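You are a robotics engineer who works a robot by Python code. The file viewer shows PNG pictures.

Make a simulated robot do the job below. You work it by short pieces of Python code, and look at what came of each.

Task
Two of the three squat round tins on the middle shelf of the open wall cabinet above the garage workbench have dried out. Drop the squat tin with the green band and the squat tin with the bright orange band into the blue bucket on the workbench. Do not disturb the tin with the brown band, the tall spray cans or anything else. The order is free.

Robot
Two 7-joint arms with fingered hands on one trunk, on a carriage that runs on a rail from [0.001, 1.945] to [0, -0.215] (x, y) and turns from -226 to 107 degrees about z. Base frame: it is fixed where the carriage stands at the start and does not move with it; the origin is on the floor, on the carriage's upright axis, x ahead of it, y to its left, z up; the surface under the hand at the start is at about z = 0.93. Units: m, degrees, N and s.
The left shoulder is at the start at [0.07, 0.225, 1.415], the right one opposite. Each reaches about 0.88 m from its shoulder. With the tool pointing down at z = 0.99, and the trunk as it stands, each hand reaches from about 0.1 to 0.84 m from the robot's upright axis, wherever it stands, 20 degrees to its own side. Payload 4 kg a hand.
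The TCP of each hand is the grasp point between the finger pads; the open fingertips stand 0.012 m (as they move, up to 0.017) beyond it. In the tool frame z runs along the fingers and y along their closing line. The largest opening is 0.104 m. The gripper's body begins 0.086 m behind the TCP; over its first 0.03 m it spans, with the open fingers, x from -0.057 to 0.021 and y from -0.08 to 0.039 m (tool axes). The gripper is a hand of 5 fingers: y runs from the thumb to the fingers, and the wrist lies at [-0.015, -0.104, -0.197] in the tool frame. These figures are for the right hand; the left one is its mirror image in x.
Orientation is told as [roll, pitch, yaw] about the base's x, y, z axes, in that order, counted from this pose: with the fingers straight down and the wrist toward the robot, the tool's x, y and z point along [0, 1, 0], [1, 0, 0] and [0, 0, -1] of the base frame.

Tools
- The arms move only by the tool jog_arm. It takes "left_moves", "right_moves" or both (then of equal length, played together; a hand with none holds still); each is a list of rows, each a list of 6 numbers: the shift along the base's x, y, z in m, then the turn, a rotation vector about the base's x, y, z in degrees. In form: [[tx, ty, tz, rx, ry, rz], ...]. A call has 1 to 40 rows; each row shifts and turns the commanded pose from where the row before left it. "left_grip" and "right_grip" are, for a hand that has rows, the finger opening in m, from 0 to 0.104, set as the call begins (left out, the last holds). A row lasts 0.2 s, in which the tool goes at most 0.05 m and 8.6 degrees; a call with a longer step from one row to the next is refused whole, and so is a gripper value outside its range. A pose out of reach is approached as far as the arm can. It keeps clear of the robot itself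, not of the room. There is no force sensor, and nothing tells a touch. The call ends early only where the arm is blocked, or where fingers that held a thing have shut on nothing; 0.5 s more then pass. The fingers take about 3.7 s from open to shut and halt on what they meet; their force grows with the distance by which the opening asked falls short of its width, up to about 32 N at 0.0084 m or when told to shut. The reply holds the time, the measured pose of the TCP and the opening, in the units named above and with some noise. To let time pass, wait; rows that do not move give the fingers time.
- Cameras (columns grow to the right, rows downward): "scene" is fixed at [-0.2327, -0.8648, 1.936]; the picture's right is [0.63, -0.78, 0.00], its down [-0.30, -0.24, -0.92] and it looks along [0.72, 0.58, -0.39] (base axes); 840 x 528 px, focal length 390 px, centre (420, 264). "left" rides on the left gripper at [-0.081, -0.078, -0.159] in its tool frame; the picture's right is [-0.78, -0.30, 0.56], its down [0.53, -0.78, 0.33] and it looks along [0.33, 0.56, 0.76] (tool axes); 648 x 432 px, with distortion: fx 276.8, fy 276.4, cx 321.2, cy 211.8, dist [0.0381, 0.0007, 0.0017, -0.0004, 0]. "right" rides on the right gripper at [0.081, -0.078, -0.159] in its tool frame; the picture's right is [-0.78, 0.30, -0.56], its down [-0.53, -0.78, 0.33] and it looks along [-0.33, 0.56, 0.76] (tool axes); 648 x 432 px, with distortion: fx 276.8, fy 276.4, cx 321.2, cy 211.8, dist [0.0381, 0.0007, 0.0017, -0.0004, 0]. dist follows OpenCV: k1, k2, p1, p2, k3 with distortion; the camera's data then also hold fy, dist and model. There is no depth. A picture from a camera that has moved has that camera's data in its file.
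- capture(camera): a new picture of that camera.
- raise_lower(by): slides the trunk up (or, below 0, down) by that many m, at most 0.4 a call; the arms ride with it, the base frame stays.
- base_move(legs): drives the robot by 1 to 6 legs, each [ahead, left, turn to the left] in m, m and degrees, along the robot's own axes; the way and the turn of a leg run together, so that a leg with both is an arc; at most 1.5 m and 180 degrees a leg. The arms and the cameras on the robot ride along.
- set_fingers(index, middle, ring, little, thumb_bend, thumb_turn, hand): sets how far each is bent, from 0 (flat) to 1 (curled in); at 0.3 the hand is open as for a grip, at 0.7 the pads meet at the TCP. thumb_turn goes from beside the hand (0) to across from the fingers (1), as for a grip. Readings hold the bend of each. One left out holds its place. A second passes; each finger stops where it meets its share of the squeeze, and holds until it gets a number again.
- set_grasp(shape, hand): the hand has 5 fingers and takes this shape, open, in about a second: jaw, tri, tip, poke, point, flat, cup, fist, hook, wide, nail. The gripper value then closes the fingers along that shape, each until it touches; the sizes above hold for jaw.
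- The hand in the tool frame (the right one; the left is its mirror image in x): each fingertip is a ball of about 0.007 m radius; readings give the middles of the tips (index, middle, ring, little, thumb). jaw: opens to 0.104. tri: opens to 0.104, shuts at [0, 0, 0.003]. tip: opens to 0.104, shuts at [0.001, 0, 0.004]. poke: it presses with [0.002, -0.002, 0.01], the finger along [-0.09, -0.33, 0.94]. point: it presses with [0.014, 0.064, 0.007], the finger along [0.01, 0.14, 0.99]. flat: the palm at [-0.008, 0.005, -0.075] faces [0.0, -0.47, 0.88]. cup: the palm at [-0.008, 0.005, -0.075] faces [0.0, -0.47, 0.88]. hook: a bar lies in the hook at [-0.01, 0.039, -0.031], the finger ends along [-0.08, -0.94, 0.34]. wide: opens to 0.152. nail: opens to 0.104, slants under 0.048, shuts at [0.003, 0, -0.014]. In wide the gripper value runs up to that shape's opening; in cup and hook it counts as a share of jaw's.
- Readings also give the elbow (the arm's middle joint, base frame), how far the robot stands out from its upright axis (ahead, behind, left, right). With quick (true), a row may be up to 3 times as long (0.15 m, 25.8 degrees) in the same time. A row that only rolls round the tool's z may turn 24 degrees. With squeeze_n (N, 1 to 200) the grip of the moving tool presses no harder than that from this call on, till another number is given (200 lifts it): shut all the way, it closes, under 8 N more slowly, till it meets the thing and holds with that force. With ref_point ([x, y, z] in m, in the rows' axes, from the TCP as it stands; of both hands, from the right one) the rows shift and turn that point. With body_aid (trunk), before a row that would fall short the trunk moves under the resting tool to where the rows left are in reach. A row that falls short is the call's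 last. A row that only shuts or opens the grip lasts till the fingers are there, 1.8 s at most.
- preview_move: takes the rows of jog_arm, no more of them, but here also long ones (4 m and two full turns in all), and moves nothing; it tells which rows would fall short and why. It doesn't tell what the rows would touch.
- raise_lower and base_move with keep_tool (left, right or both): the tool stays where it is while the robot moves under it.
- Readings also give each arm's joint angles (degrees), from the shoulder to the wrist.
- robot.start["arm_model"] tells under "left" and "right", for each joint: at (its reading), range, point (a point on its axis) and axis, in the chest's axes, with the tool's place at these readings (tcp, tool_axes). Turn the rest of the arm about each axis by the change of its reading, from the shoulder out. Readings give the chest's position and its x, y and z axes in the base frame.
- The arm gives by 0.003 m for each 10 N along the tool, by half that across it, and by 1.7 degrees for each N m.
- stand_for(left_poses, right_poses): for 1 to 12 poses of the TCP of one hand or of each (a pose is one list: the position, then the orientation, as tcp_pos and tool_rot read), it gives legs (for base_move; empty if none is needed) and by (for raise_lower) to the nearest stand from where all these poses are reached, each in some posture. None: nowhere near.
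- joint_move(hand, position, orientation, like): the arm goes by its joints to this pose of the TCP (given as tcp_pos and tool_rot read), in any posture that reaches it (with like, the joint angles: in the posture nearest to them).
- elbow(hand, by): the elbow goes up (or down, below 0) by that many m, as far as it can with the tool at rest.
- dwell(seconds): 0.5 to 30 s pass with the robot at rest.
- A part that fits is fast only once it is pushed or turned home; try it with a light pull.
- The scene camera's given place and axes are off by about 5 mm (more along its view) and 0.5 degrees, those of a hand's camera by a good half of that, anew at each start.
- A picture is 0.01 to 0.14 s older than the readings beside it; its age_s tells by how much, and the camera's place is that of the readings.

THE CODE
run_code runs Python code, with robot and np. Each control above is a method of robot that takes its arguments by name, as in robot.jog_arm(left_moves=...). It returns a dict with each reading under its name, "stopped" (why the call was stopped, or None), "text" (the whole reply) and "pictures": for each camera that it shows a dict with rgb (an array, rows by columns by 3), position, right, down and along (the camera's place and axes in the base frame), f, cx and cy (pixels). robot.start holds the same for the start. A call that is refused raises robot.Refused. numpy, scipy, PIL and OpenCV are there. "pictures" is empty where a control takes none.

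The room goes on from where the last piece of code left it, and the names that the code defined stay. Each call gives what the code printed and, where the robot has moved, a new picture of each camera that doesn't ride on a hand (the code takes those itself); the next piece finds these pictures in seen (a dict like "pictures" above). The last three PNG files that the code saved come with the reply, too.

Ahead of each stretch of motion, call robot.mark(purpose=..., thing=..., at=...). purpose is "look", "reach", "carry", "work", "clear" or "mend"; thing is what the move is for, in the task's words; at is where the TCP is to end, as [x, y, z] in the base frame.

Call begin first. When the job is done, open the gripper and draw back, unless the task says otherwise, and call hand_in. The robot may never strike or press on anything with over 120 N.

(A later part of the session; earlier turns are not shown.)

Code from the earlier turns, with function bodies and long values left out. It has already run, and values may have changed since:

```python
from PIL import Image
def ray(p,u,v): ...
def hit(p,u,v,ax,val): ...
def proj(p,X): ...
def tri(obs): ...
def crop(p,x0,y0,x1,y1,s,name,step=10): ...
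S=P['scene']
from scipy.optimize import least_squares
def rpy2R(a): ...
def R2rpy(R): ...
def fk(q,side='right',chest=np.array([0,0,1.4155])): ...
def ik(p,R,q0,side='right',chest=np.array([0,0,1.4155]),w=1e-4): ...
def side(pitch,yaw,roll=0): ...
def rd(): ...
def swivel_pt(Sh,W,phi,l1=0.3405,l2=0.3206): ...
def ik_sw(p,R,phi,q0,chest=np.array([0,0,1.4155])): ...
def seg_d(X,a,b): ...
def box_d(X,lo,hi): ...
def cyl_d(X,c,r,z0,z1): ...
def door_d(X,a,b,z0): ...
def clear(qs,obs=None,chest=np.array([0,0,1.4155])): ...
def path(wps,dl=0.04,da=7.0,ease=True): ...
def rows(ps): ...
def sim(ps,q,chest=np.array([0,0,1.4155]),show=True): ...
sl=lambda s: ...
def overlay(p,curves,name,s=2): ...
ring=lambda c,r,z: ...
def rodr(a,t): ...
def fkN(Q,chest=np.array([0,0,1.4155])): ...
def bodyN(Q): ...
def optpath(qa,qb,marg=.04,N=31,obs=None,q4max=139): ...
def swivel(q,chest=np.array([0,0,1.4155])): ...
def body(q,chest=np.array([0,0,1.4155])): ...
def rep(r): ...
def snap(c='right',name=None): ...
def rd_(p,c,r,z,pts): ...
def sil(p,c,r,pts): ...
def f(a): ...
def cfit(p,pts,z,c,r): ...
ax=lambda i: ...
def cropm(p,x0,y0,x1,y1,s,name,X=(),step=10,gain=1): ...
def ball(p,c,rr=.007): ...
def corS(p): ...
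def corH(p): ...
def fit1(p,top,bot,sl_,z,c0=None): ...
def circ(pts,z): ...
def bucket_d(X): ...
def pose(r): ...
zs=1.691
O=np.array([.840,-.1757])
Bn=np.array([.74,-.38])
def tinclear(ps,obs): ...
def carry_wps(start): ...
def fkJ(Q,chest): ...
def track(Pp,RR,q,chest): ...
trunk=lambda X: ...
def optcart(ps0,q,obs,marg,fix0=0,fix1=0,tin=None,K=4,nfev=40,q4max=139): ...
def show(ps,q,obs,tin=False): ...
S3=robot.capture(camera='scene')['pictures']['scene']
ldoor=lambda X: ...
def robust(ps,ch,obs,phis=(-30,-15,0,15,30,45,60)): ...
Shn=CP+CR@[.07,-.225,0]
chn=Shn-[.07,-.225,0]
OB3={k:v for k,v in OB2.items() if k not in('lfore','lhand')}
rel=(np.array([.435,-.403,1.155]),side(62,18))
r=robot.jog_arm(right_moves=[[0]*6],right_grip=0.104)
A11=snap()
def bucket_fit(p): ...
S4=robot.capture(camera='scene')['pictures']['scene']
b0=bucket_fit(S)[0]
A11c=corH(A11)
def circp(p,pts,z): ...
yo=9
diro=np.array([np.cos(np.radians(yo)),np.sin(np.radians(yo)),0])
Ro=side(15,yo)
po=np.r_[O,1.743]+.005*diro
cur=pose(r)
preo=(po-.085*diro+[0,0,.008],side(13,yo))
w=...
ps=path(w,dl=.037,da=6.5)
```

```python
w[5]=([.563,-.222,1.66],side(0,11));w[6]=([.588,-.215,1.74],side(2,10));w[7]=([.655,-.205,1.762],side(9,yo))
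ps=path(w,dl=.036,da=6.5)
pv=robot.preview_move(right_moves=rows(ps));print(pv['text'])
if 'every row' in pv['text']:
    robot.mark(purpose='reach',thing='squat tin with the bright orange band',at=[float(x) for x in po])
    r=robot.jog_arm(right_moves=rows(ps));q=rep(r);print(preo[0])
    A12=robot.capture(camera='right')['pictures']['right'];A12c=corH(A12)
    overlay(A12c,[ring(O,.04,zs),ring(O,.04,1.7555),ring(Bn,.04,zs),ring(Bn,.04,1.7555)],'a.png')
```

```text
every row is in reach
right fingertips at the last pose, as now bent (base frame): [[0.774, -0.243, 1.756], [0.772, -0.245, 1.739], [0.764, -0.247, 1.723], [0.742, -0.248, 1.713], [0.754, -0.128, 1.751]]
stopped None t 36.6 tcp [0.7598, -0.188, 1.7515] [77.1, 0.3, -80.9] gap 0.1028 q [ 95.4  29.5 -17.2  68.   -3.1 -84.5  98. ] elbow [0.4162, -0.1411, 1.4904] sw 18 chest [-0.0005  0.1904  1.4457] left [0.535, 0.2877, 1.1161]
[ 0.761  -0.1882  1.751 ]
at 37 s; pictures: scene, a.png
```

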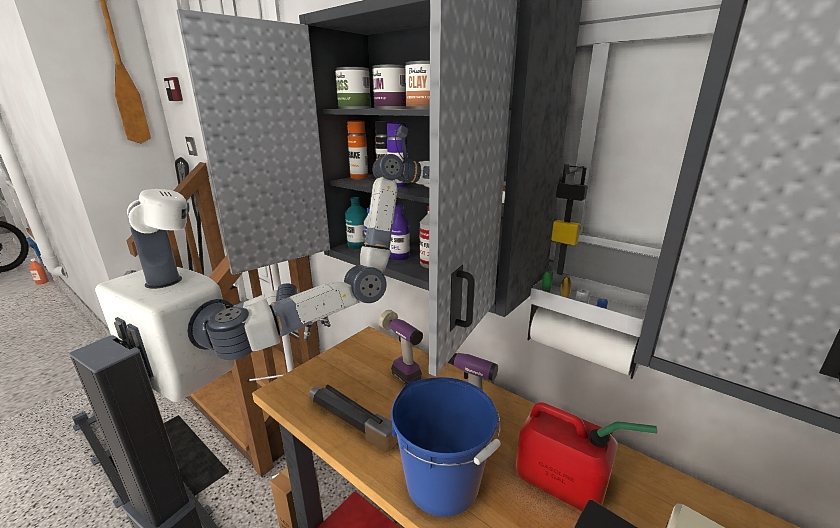

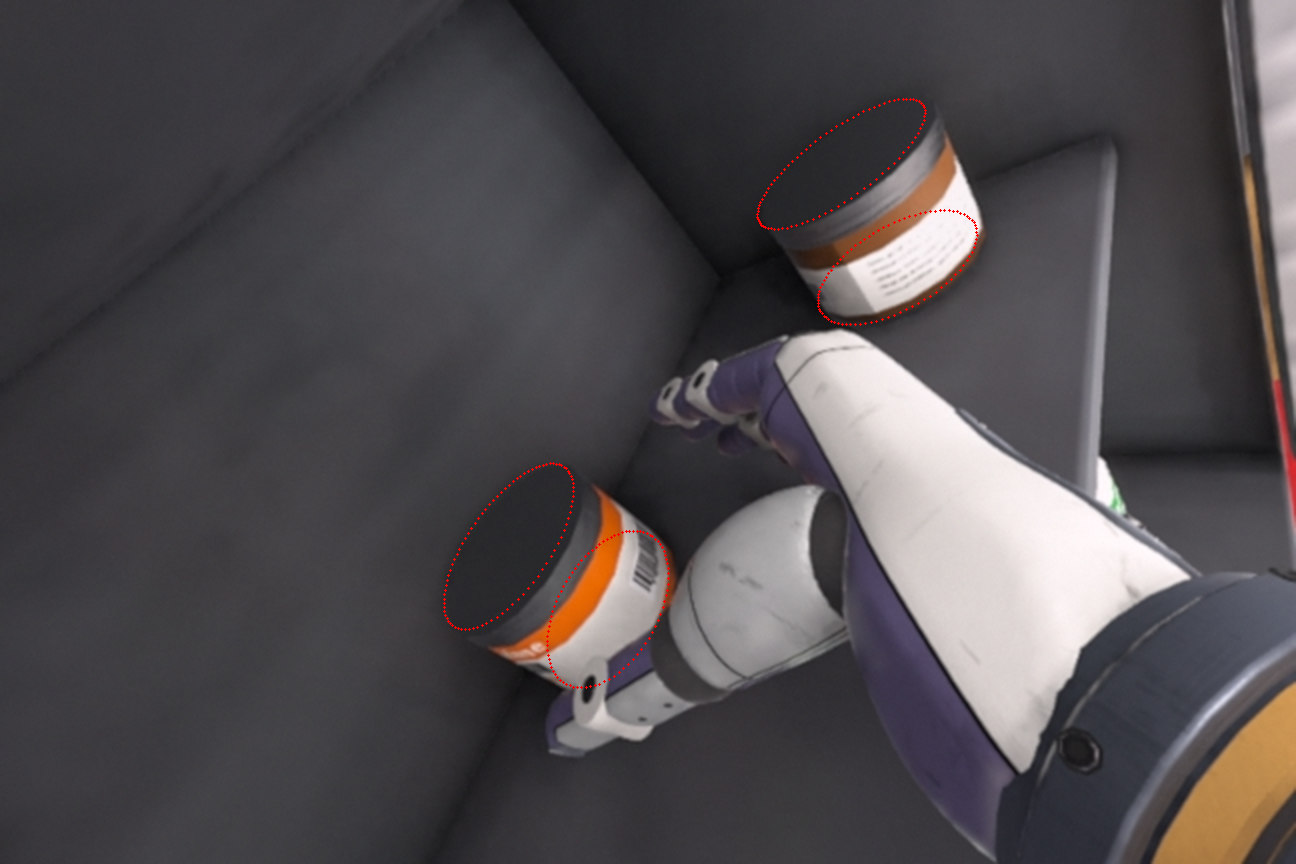

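```python
print('back wall',hit(A12c,228,410,2,zs),hit(A12c,359,138,2,zs))
po=np.r_[O+[-.001,.0015],1.7425]+.005*diro
cur=((pose(r)[0]+preo[0])/2,preo[1])
ps=path([cur,(po-.04*diro+[0,0,.005],side(14.5,yo)),(po,Ro)],dl=.022)
r=robot.jog_arm(right_moves=rows(ps));q=rep(r);print(po)
A13c=corH(robot.capture(camera='right')['pictures']['right'])
overlay(A13c,[ring(O,.04,zs),ring(O,.04,1.7555)],'a.png')
if r['stopped'] is None:
    r=robot.jog_arm(right_moves=[[0]*6],right_grip=0.0,squeeze_n=25);q=rep(r);print(r['right_bend'],r['right_fingertips'])
    A14c=corH(robot.capture(camera='right')['pictures']['right'])
    overlay(A14c,[ring(O,.04,zs),ring(O,.04,1.7555)],'b.png')
```

```text
back wall [ 0.8718 -0.0685  1.691 ] [ 0.8805 -0.4303  1.691 ]
stopped None t 38.4 tcp [0.8444, -0.171, 1.7432] [75.0, 0.0, -80.8] gap 0.1029 q [104.6  21.4 -20.6  39.   -8.3 -67.7 100.9] elbow [0.4181, -0.0958, 1.5438] sw 17 chest [-0.0007  0.1894  1.444 ] left [0.5349, 0.2877, 1.1161]
[ 0.8439 -0.1734  1.7425]
stopped None t 40.3 tcp [0.8448, -0.1705, 1.7429] [74.9, -0.1, -80.8] gap 0.0683 q [104.6  21.4 -20.6  39.   -8.3 -67.7 100.8] elbow [0.4181, -0.0958, 1.5438] sw 17 chest [-0.0003  0.1897  1.444 ] left [0.5351, 0.288, 1.116]
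[0.42, 0.42, 0.41, 0.44, 0.46, 0.99] [[0.006, 0.0426, 0.0041], [-0.0106, 0.0445, 0.004], [-0.0275, 0.0451, -0.0001], [-0.0425, 0.0432, -0.0133], [0.0009, -0.0423, 0.0032]]
at 40 s; pictures: scene, a.png, b.png
```

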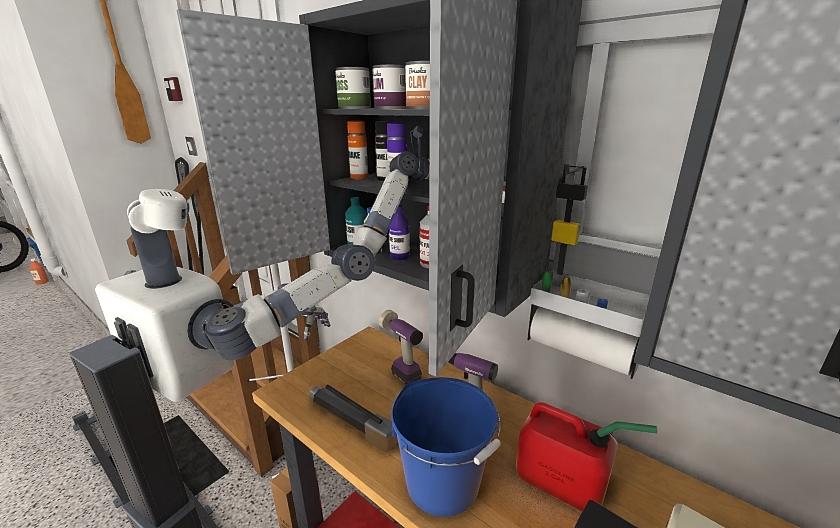

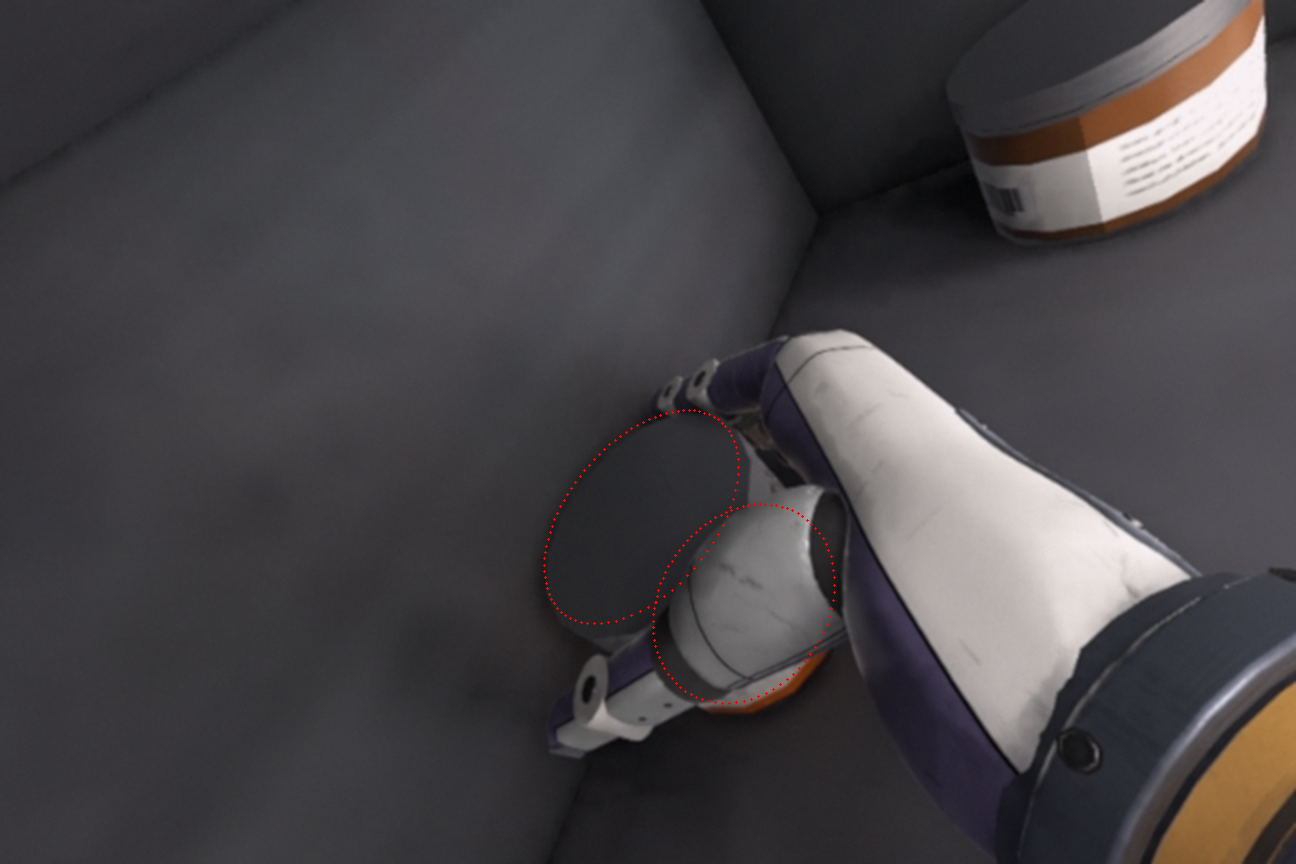

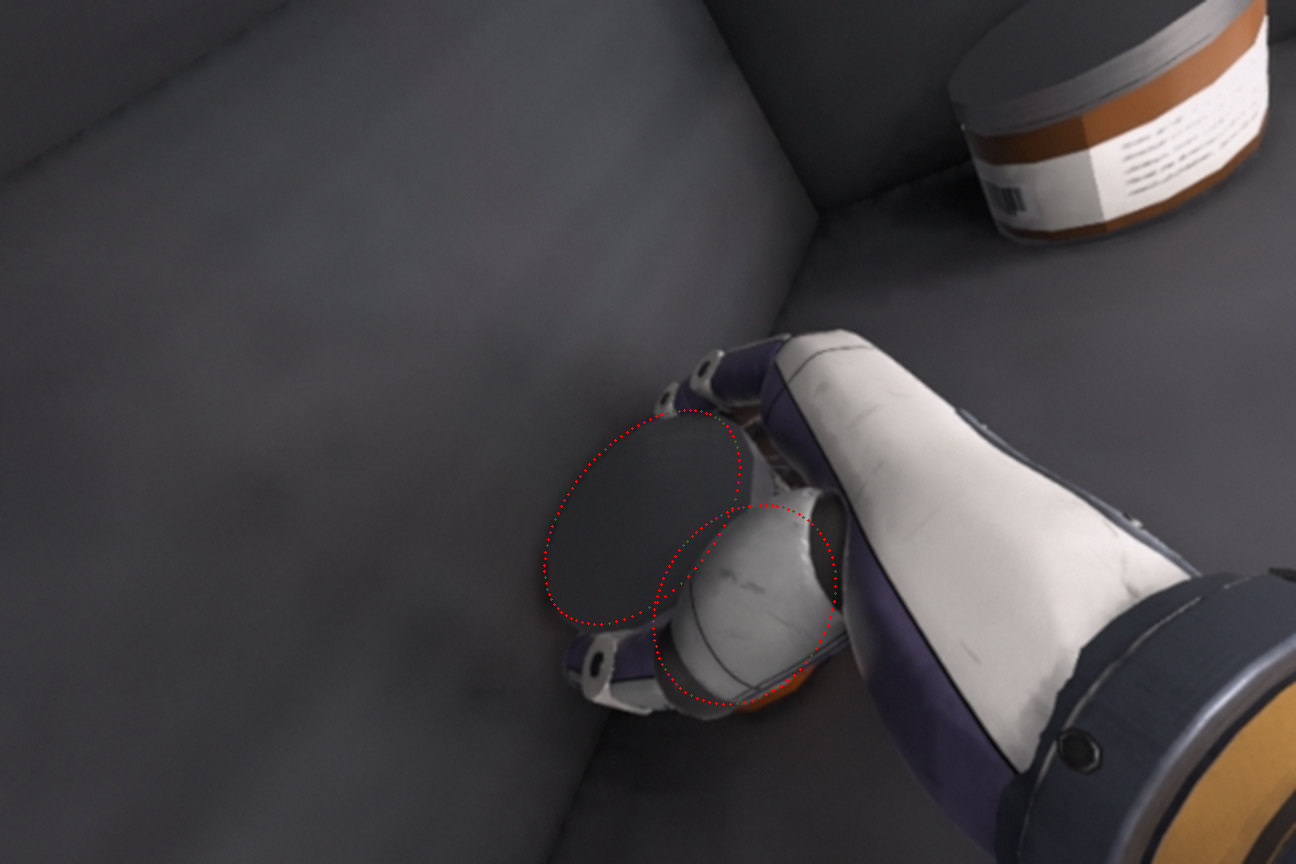

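```python
cur=(pose(r)[0],Ro)
tinpts=np.r_[ring(O+[-.003,0],.041,zs)[::6],ring(O+[-.003,0],.041,1.756)[::6]];tinpts=(tinpts-cur[0])@Ro
OB4={k:v for k,v in OB3.items() if k!='orange'}
rel2=(np.array([.436,-.398,1.172]),side(52,16))
w=[cur,(cur[0]-.012*diro+[0,0,.008],side(14.5,yo)),(cur[0]-.09*diro+[0,0,.013],side(13,yo)),([.66,-.203,1.765],side(11,yo)),([.583,-.215,1.75],side(7,10)),([.557,-.222,1.66],side(5,11)),([.54,-.235,1.5],side(11,13)),([.515,-.28,1.375],side(24,15)),([.48,-.345,1.295],side(38,16)),([.45,-.385,1.248],side(46,16)),rel2]
ps=path(w,dl=.032,da=6);print(len(ps))
o=robust(ps,chn,OB4,(-30,0,15,30,60));robust(ps[:-6],chn,{'bucket':bucket_d},(0,10,20));print({k:v for k,v in tinclear(ps[1:],OB4).items() if v[0]<.07},tinclear(ps[6:],OB4)['shelf'])
print(np.array(rows(ps))[:4])
pv=robot.preview_move(right_moves=rows(ps));print(pv['text'])
```

```text
32
-30 {'bucket': (0.033, 'hand', 31), 'low': (0.017, 'tip', 0), 'shelf': (0.006, 'tip', 0), 'upper': (0.013, 'cam', 2), 'back': (0.011, 'tip', 0), 'purple': (0.043, 'wrist', 0), 'q6': (100,)}
0 {'bucket': (0.033, 'hand', 31), 'low': (0.017, 'tip', 0), 'shelf': (0.006, 'tip', 0), 'upper': (0.013, 'cam', 2), 'back': (0.011, 'tip', 0), 'purple': (0.043, 'wrist', 0), 'q6': (104,)}
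15 {'bucket': (0.033, 'hand', 31), 'low': (0.017, 'tip', 0), 'shelf': (0.006, 'tip', 0), 'upper': (0.013, 'cam', 2), 'back': (0.011, 'tip', 0), 'purple': (0.043, 'wrist', 0), 'q6': (103,)}
30 {'bucket': (0.033, 'hand', 31), 'low': (0.017, 'tip', 0), 'shelf': (0.006, 'tip', 0), 'upper': (0.013, 'cam', 2), 'back': (0.011, 'tip', 0), 'purple': (0.043, 'wrist', 0), 'q6': (100,)}
60 {'bucket': (0.033, 'hand', 31), 'low': (0.017, 'tip', 0), 'shelf': (0.006, 'tip', 0), 'upper': (0.013, 'cam', 2), 'back': (0.011, 'tip', 0), 'purple': (0.043, 'wrist', 0), 'q6': (88,)}
0 {'q6': (104,)}
10 {'bucket': (0.036, 'elbow', 16), 'q6': (104,)}
20 {'bucket': (0.036, 'elbow', 16), 'q6': (102,)}
{'bucket': (0.059, 24), 'cab': (0.048, 17), 'low': (0.019, 0), 'shelf': (0.008, 0), 'back': (0.015, 0)} (0.019, 0)
[[-0.0157 -0.0025  0.0086  0.0958 -0.6046 -0.    ]
 [-0.0305 -0.0047  0.0024  0.1016 -0.6416 -0.    ]
 [-0.0305 -0.0048  0.0012  0.0801 -0.5055  0.    ]
 [-0.0304 -0.0054  0.0025  0.0891 -0.5651 -0.    ]]
every row is in reach
right fingertips at the last pose, as now bent (base frame): [[0.455, -0.439, 1.172], [0.442, -0.444, 1.161], [0.427, -0.449, 1.154], [0.408, -0.453, 1.155], [0.427, -0.359, 1.17]]
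at 40 s; pictures: scene
```

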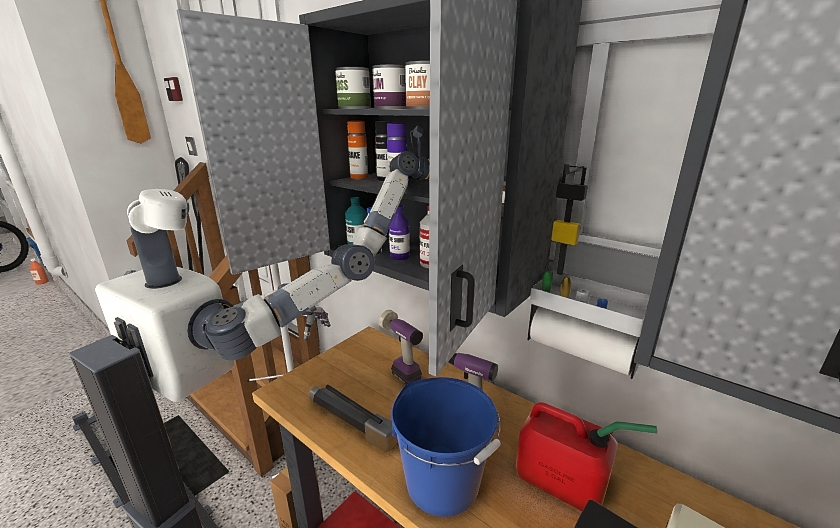

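```python
RW=rows(ps);a=np.array(RW[0]);f1=a*[.25,.25,.6,.4,.4,.4];RW=[list(map(float,f1)),list(map(float,a-f1))]+RW[1:]
robot.mark(purpose='carry',thing='squat tin with the bright orange band',at=[float(x) for x in rel2[0]])
r=robot.jog_arm(right_moves=RW[:4]);q=rep(r);print(r['right_fingertips'])
A15=snap()
```

```text
stopped None t 42.2 tcp [0.7673, -0.1841, 1.7534] [76.8, 0.5, -81.0] gap 0.0675 q [ 96.6  28.6 -18.   65.6  -3.6 -83.6  98.3] elbow [0.417, -0.1347, 1.4949] sw 18 chest [-0.0003  0.189   1.4437] left [0.5352, 0.2875, 1.116]
[[0.006, 0.0426, 0.0041], [-0.0106, 0.0445, 0.004], [-0.0272, 0.0437, -0.0002], [-0.0421, 0.0428, -0.0133], [0.0009, -0.0423, 0.0032]]
at 42 s; pictures: scene, right.png
```

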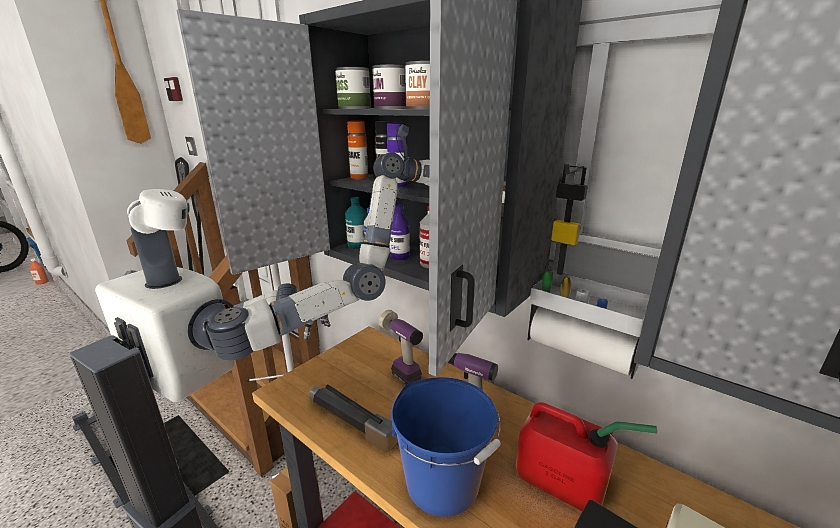

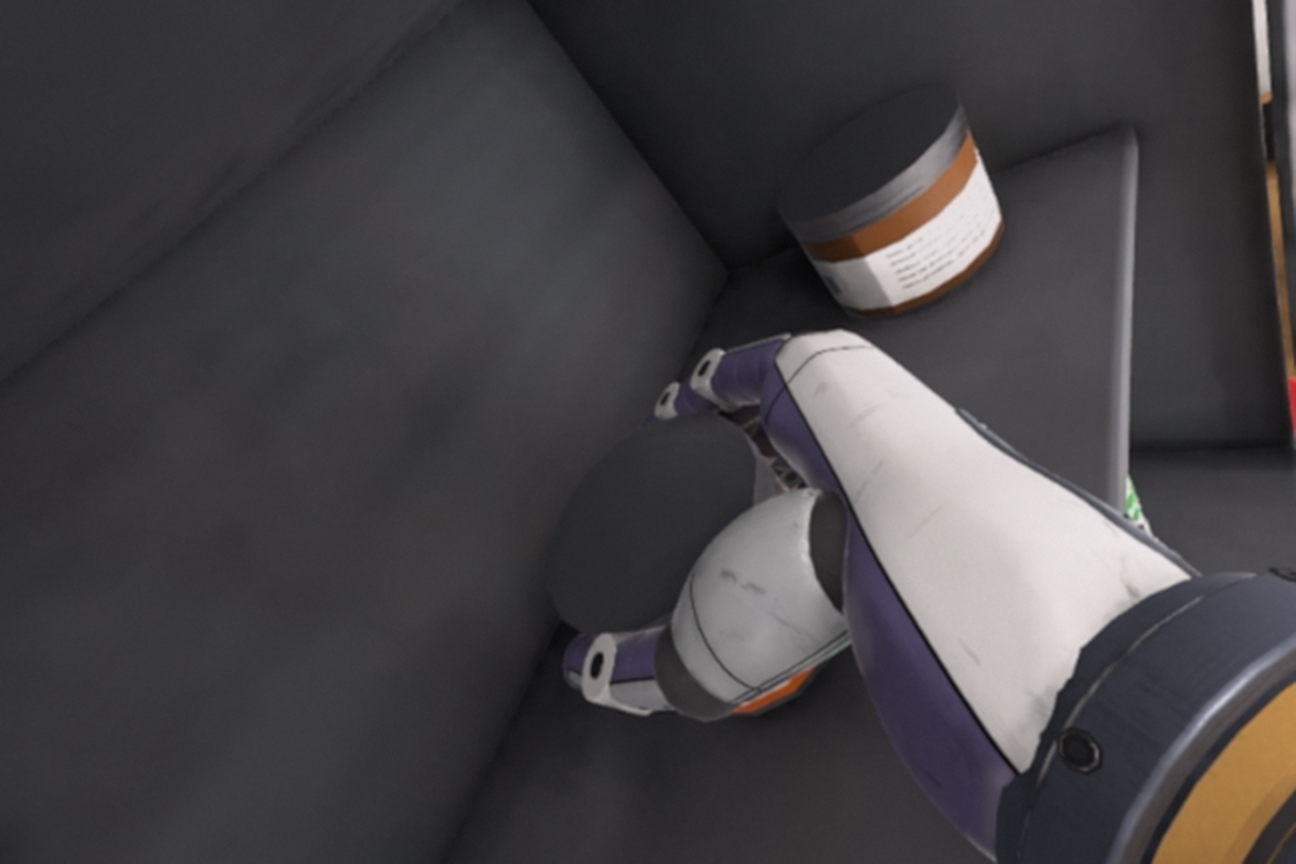

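```python
r=robot.jog_arm(right_moves=RW[4:]);q=rep(r)
A16=snap()
```

```text
stopped None t 49.1 tcp [0.4359, -0.4, 1.1703] [37.9, 0.2, -74.1] gap 0.0676 q [-11.6  22.1  60.8 116.3  27.6 -76.2  51.3] elbow [0.0738, -0.1723, 1.139] sw 22 chest [-0.0002  0.1894  1.4447] left [0.5353, 0.2876, 1.1159]
at 49 s; pictures: scene, right.png
```

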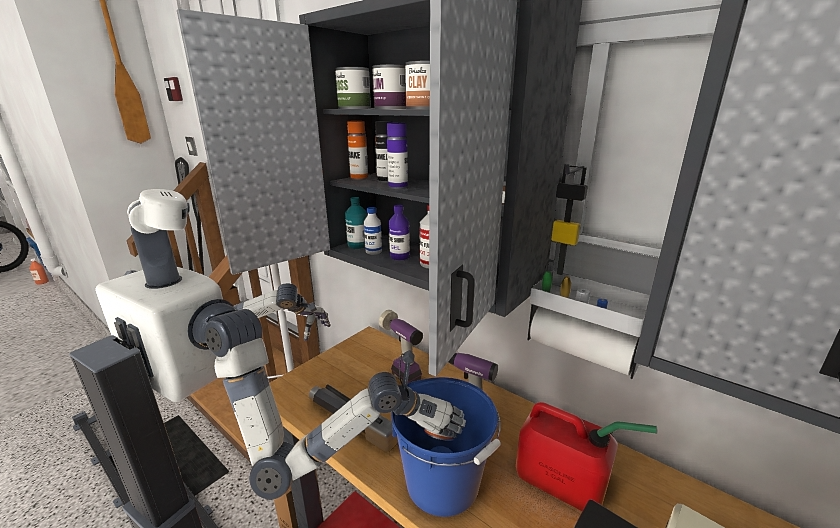

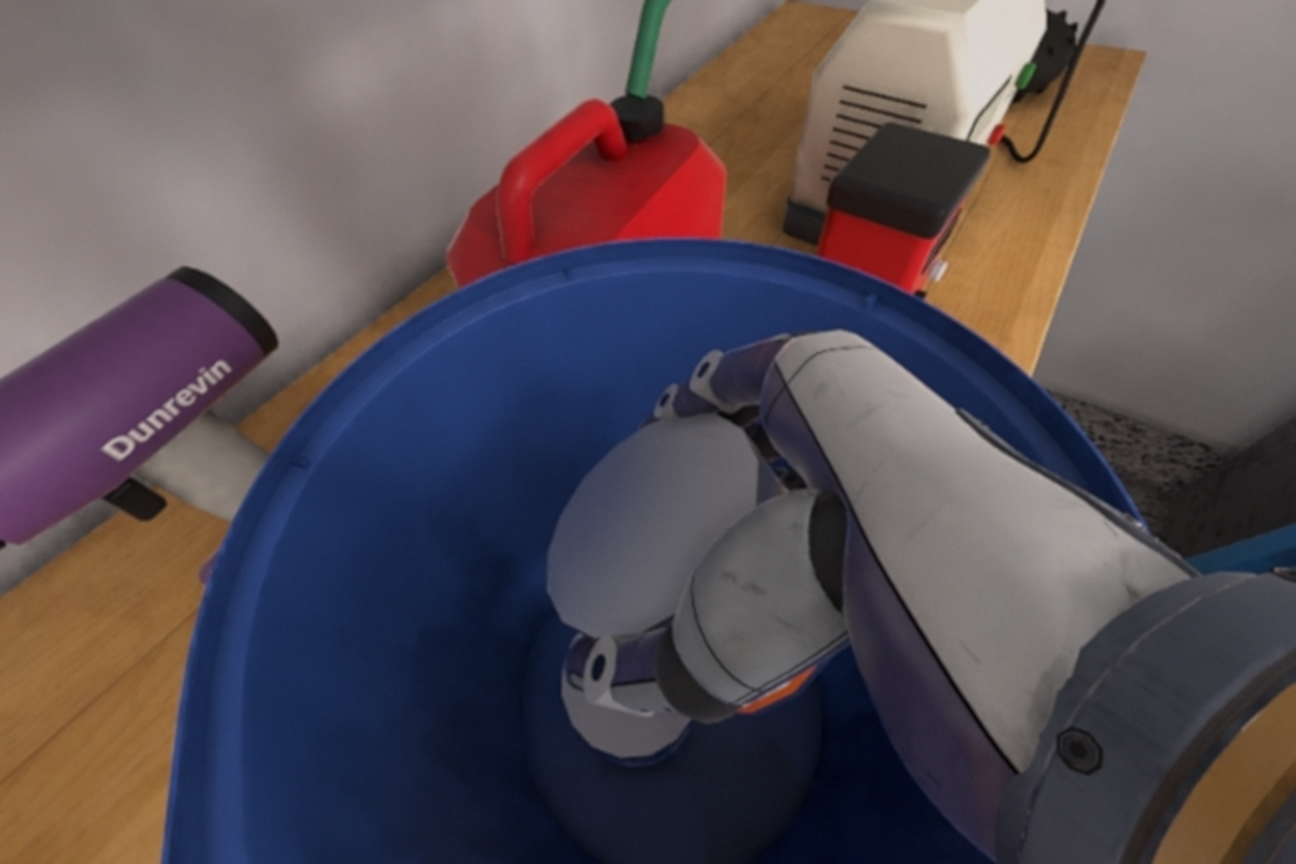

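```python
robot.mark(purpose='clear',thing='squat tin with the bright orange band',at=[float(x) for x in rel2[0]])
r=robot.jog_arm(right_moves=[[0]*6],right_grip=0.104);q=rep(r)
A17=snap()
S5=robot.capture(camera='scene')['pictures']['scene'];print(b0,bucket_fit(S4),bucket_fit(S5))
```

```text
stopped None t 50.3 tcp [0.436, -0.4001, 1.1703] [37.9, 0.2, -74.1] gap 0.1039 q [-11.6  22.1  60.7 116.2  27.6 -76.2  51.3] elbow [0.0689, -0.172, 1.1397] sw 22 chest [-0.0005  0.1897  1.4447] left [0.535, 0.2879, 1.1159]
[ 0.3988 -0.4027  0.0945] (array([ 0.4228, -0.4096,  0.099 ]), np.float64(0.0004087399613829229)) (array([ 0.4108, -0.411 ,  0.0971]), np.float64(0.0011483012354889938))
at 51 s; pictures: scene, right.png
```

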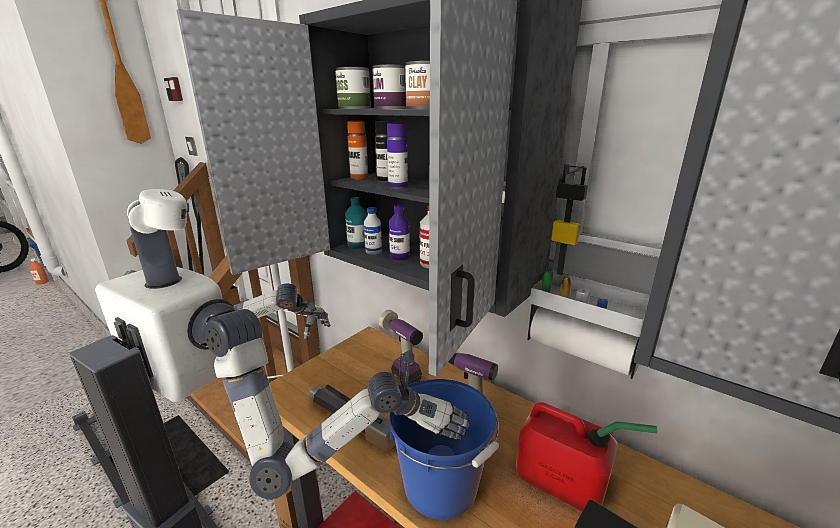

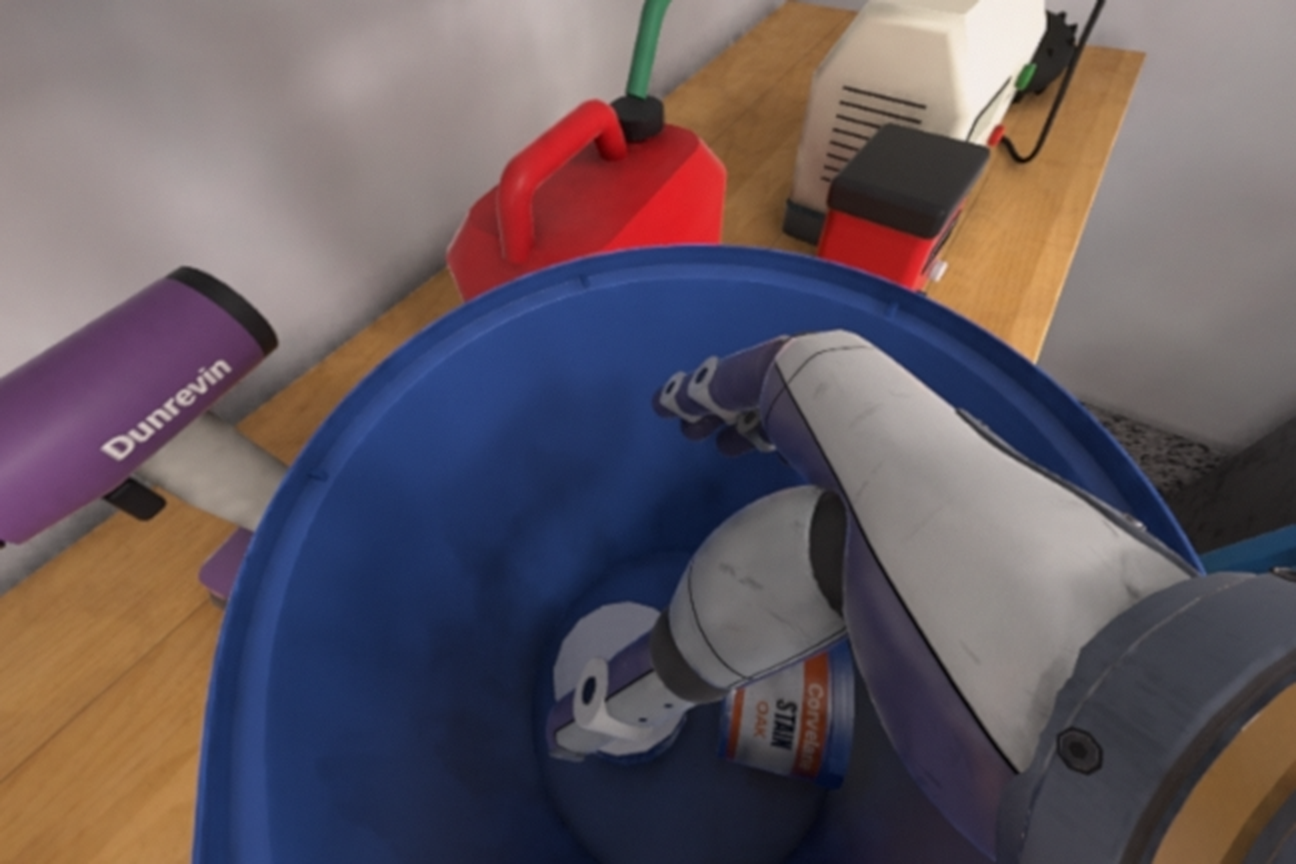

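```python
BC=np.array([.416,-.405])
cur=pose(r);end=(np.array([.50,-.22,1.335]),side(28,15))
ps=path([cur,([.45,-.388,1.245],side(46,16)),([.475,-.335,1.298],side(38,16)),end],dl=.035,da=6)
o=robust(ps,chn,OB4,(0,15,30,60))
pv=robot.preview_move(right_moves=rows(ps));print(pv['text'])
if 'every row' in pv['text'] and min(v[0] for x in o.values() for v in x.values())>.025:
    robot.mark(purpose='clear',thing='blue bucket',at=[float(x) for x in end[0]])
    r=robot.jog_arm(right_moves=rows(ps));q=rep(r)
A18=snap()
S6=robot.capture(camera='scene')['pictures']['scene'];print(b0,bucket_fit(S6))
Image.fromarray(np.concatenate([S['rgb'][:,170:680],S6['rgb'][:,170:680]],1)).resize((1836,950),Image.LANCZOS).save('a.png')
```

```text
0 {'bucket': (0.038, 'hand', 0), 'q6': (90,)}
15 {'bucket': (0.038, 'hand', 0), 'q6': (85,)}
30 {'bucket': (0.038, 'hand', 0), 'q6': (81,)}
60 {'bucket': (0.038, 'hand', 0), 'q6': (72,)}
every row is in reach
right fingertips at the last pose, as now bent (base frame): [[0.521, -0.275, 1.34], [0.514, -0.277, 1.324], [0.504, -0.281, 1.311], [0.479, -0.284, 1.307], [0.485, -0.162, 1.336]]
stopped None t 53.0 tcp [0.5009, -0.2198, 1.337] [62.1, -0.2, -75.3] gap 0.1039 q [  4.5  19.3  40.5 143.6  12.5 -90.   79.7] elbow [0.1606, -0.1388, 1.13] sw 12 chest [-0.0004  0.1913  1.4434] left [0.535, 0.288, 1.1161]
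[ 0.3988 -0.4027  0.0945] (array([ 0.4106, -0.4113,  0.0967]), np.float64(0.0011425500774485675))
at 53 s; pictures: scene, right.png, a.png
```

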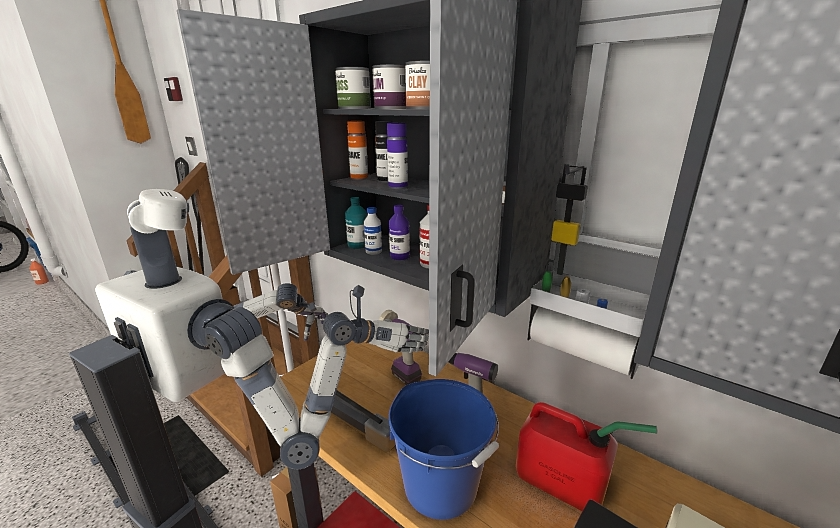

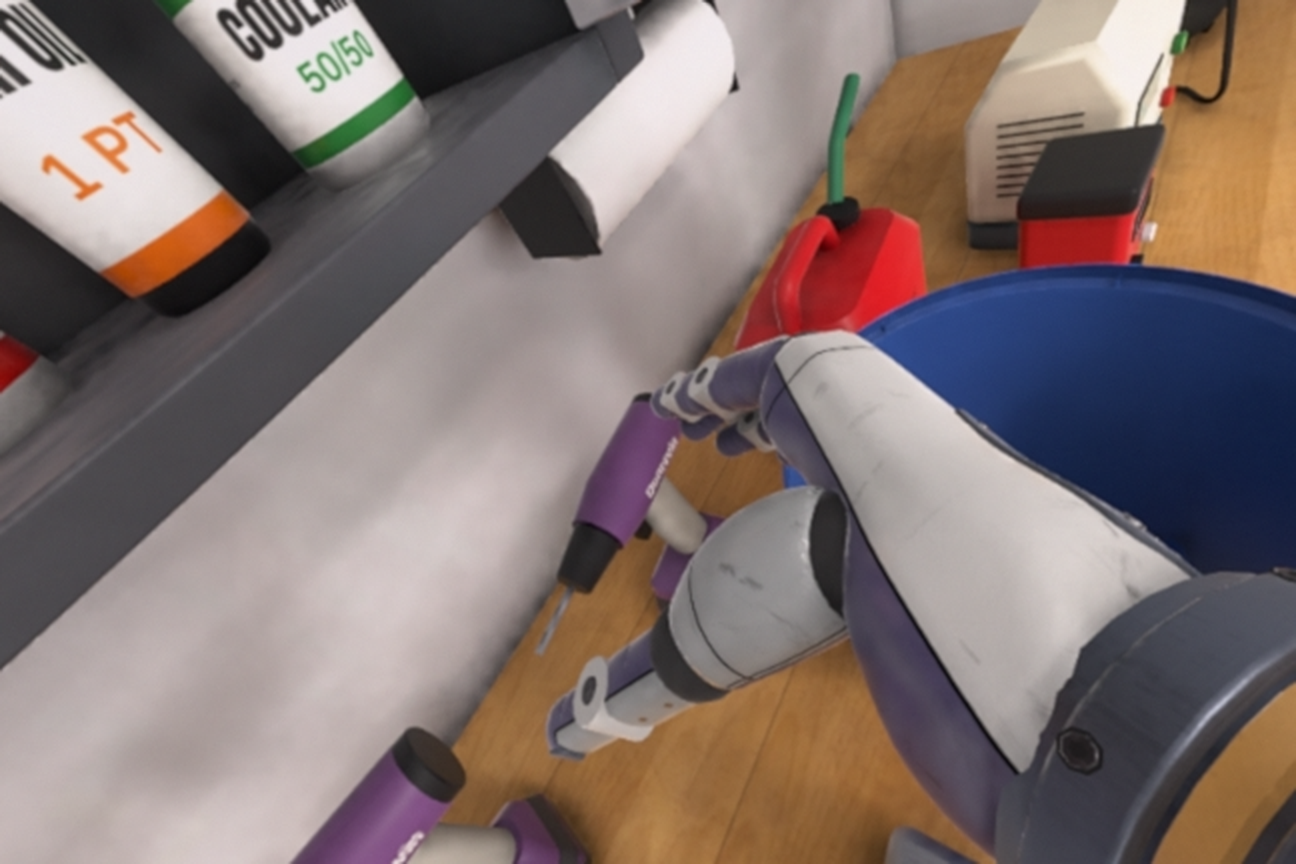

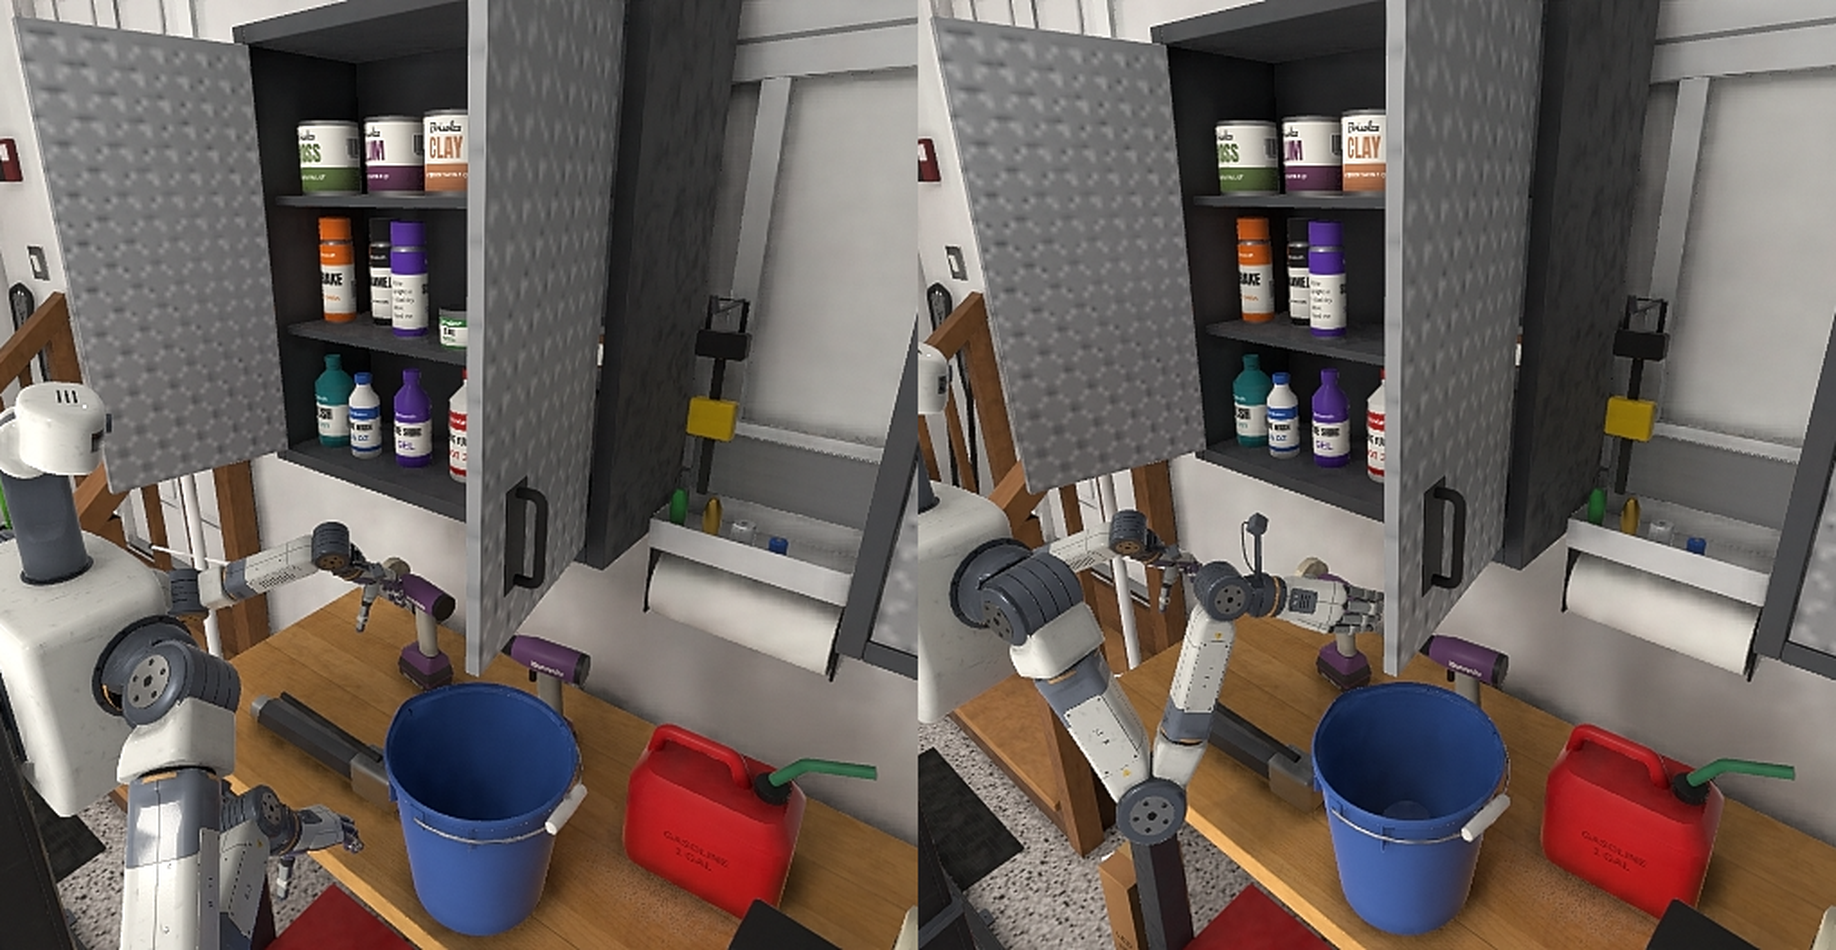

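Request:
hand_in()

```text
Handed in.
```

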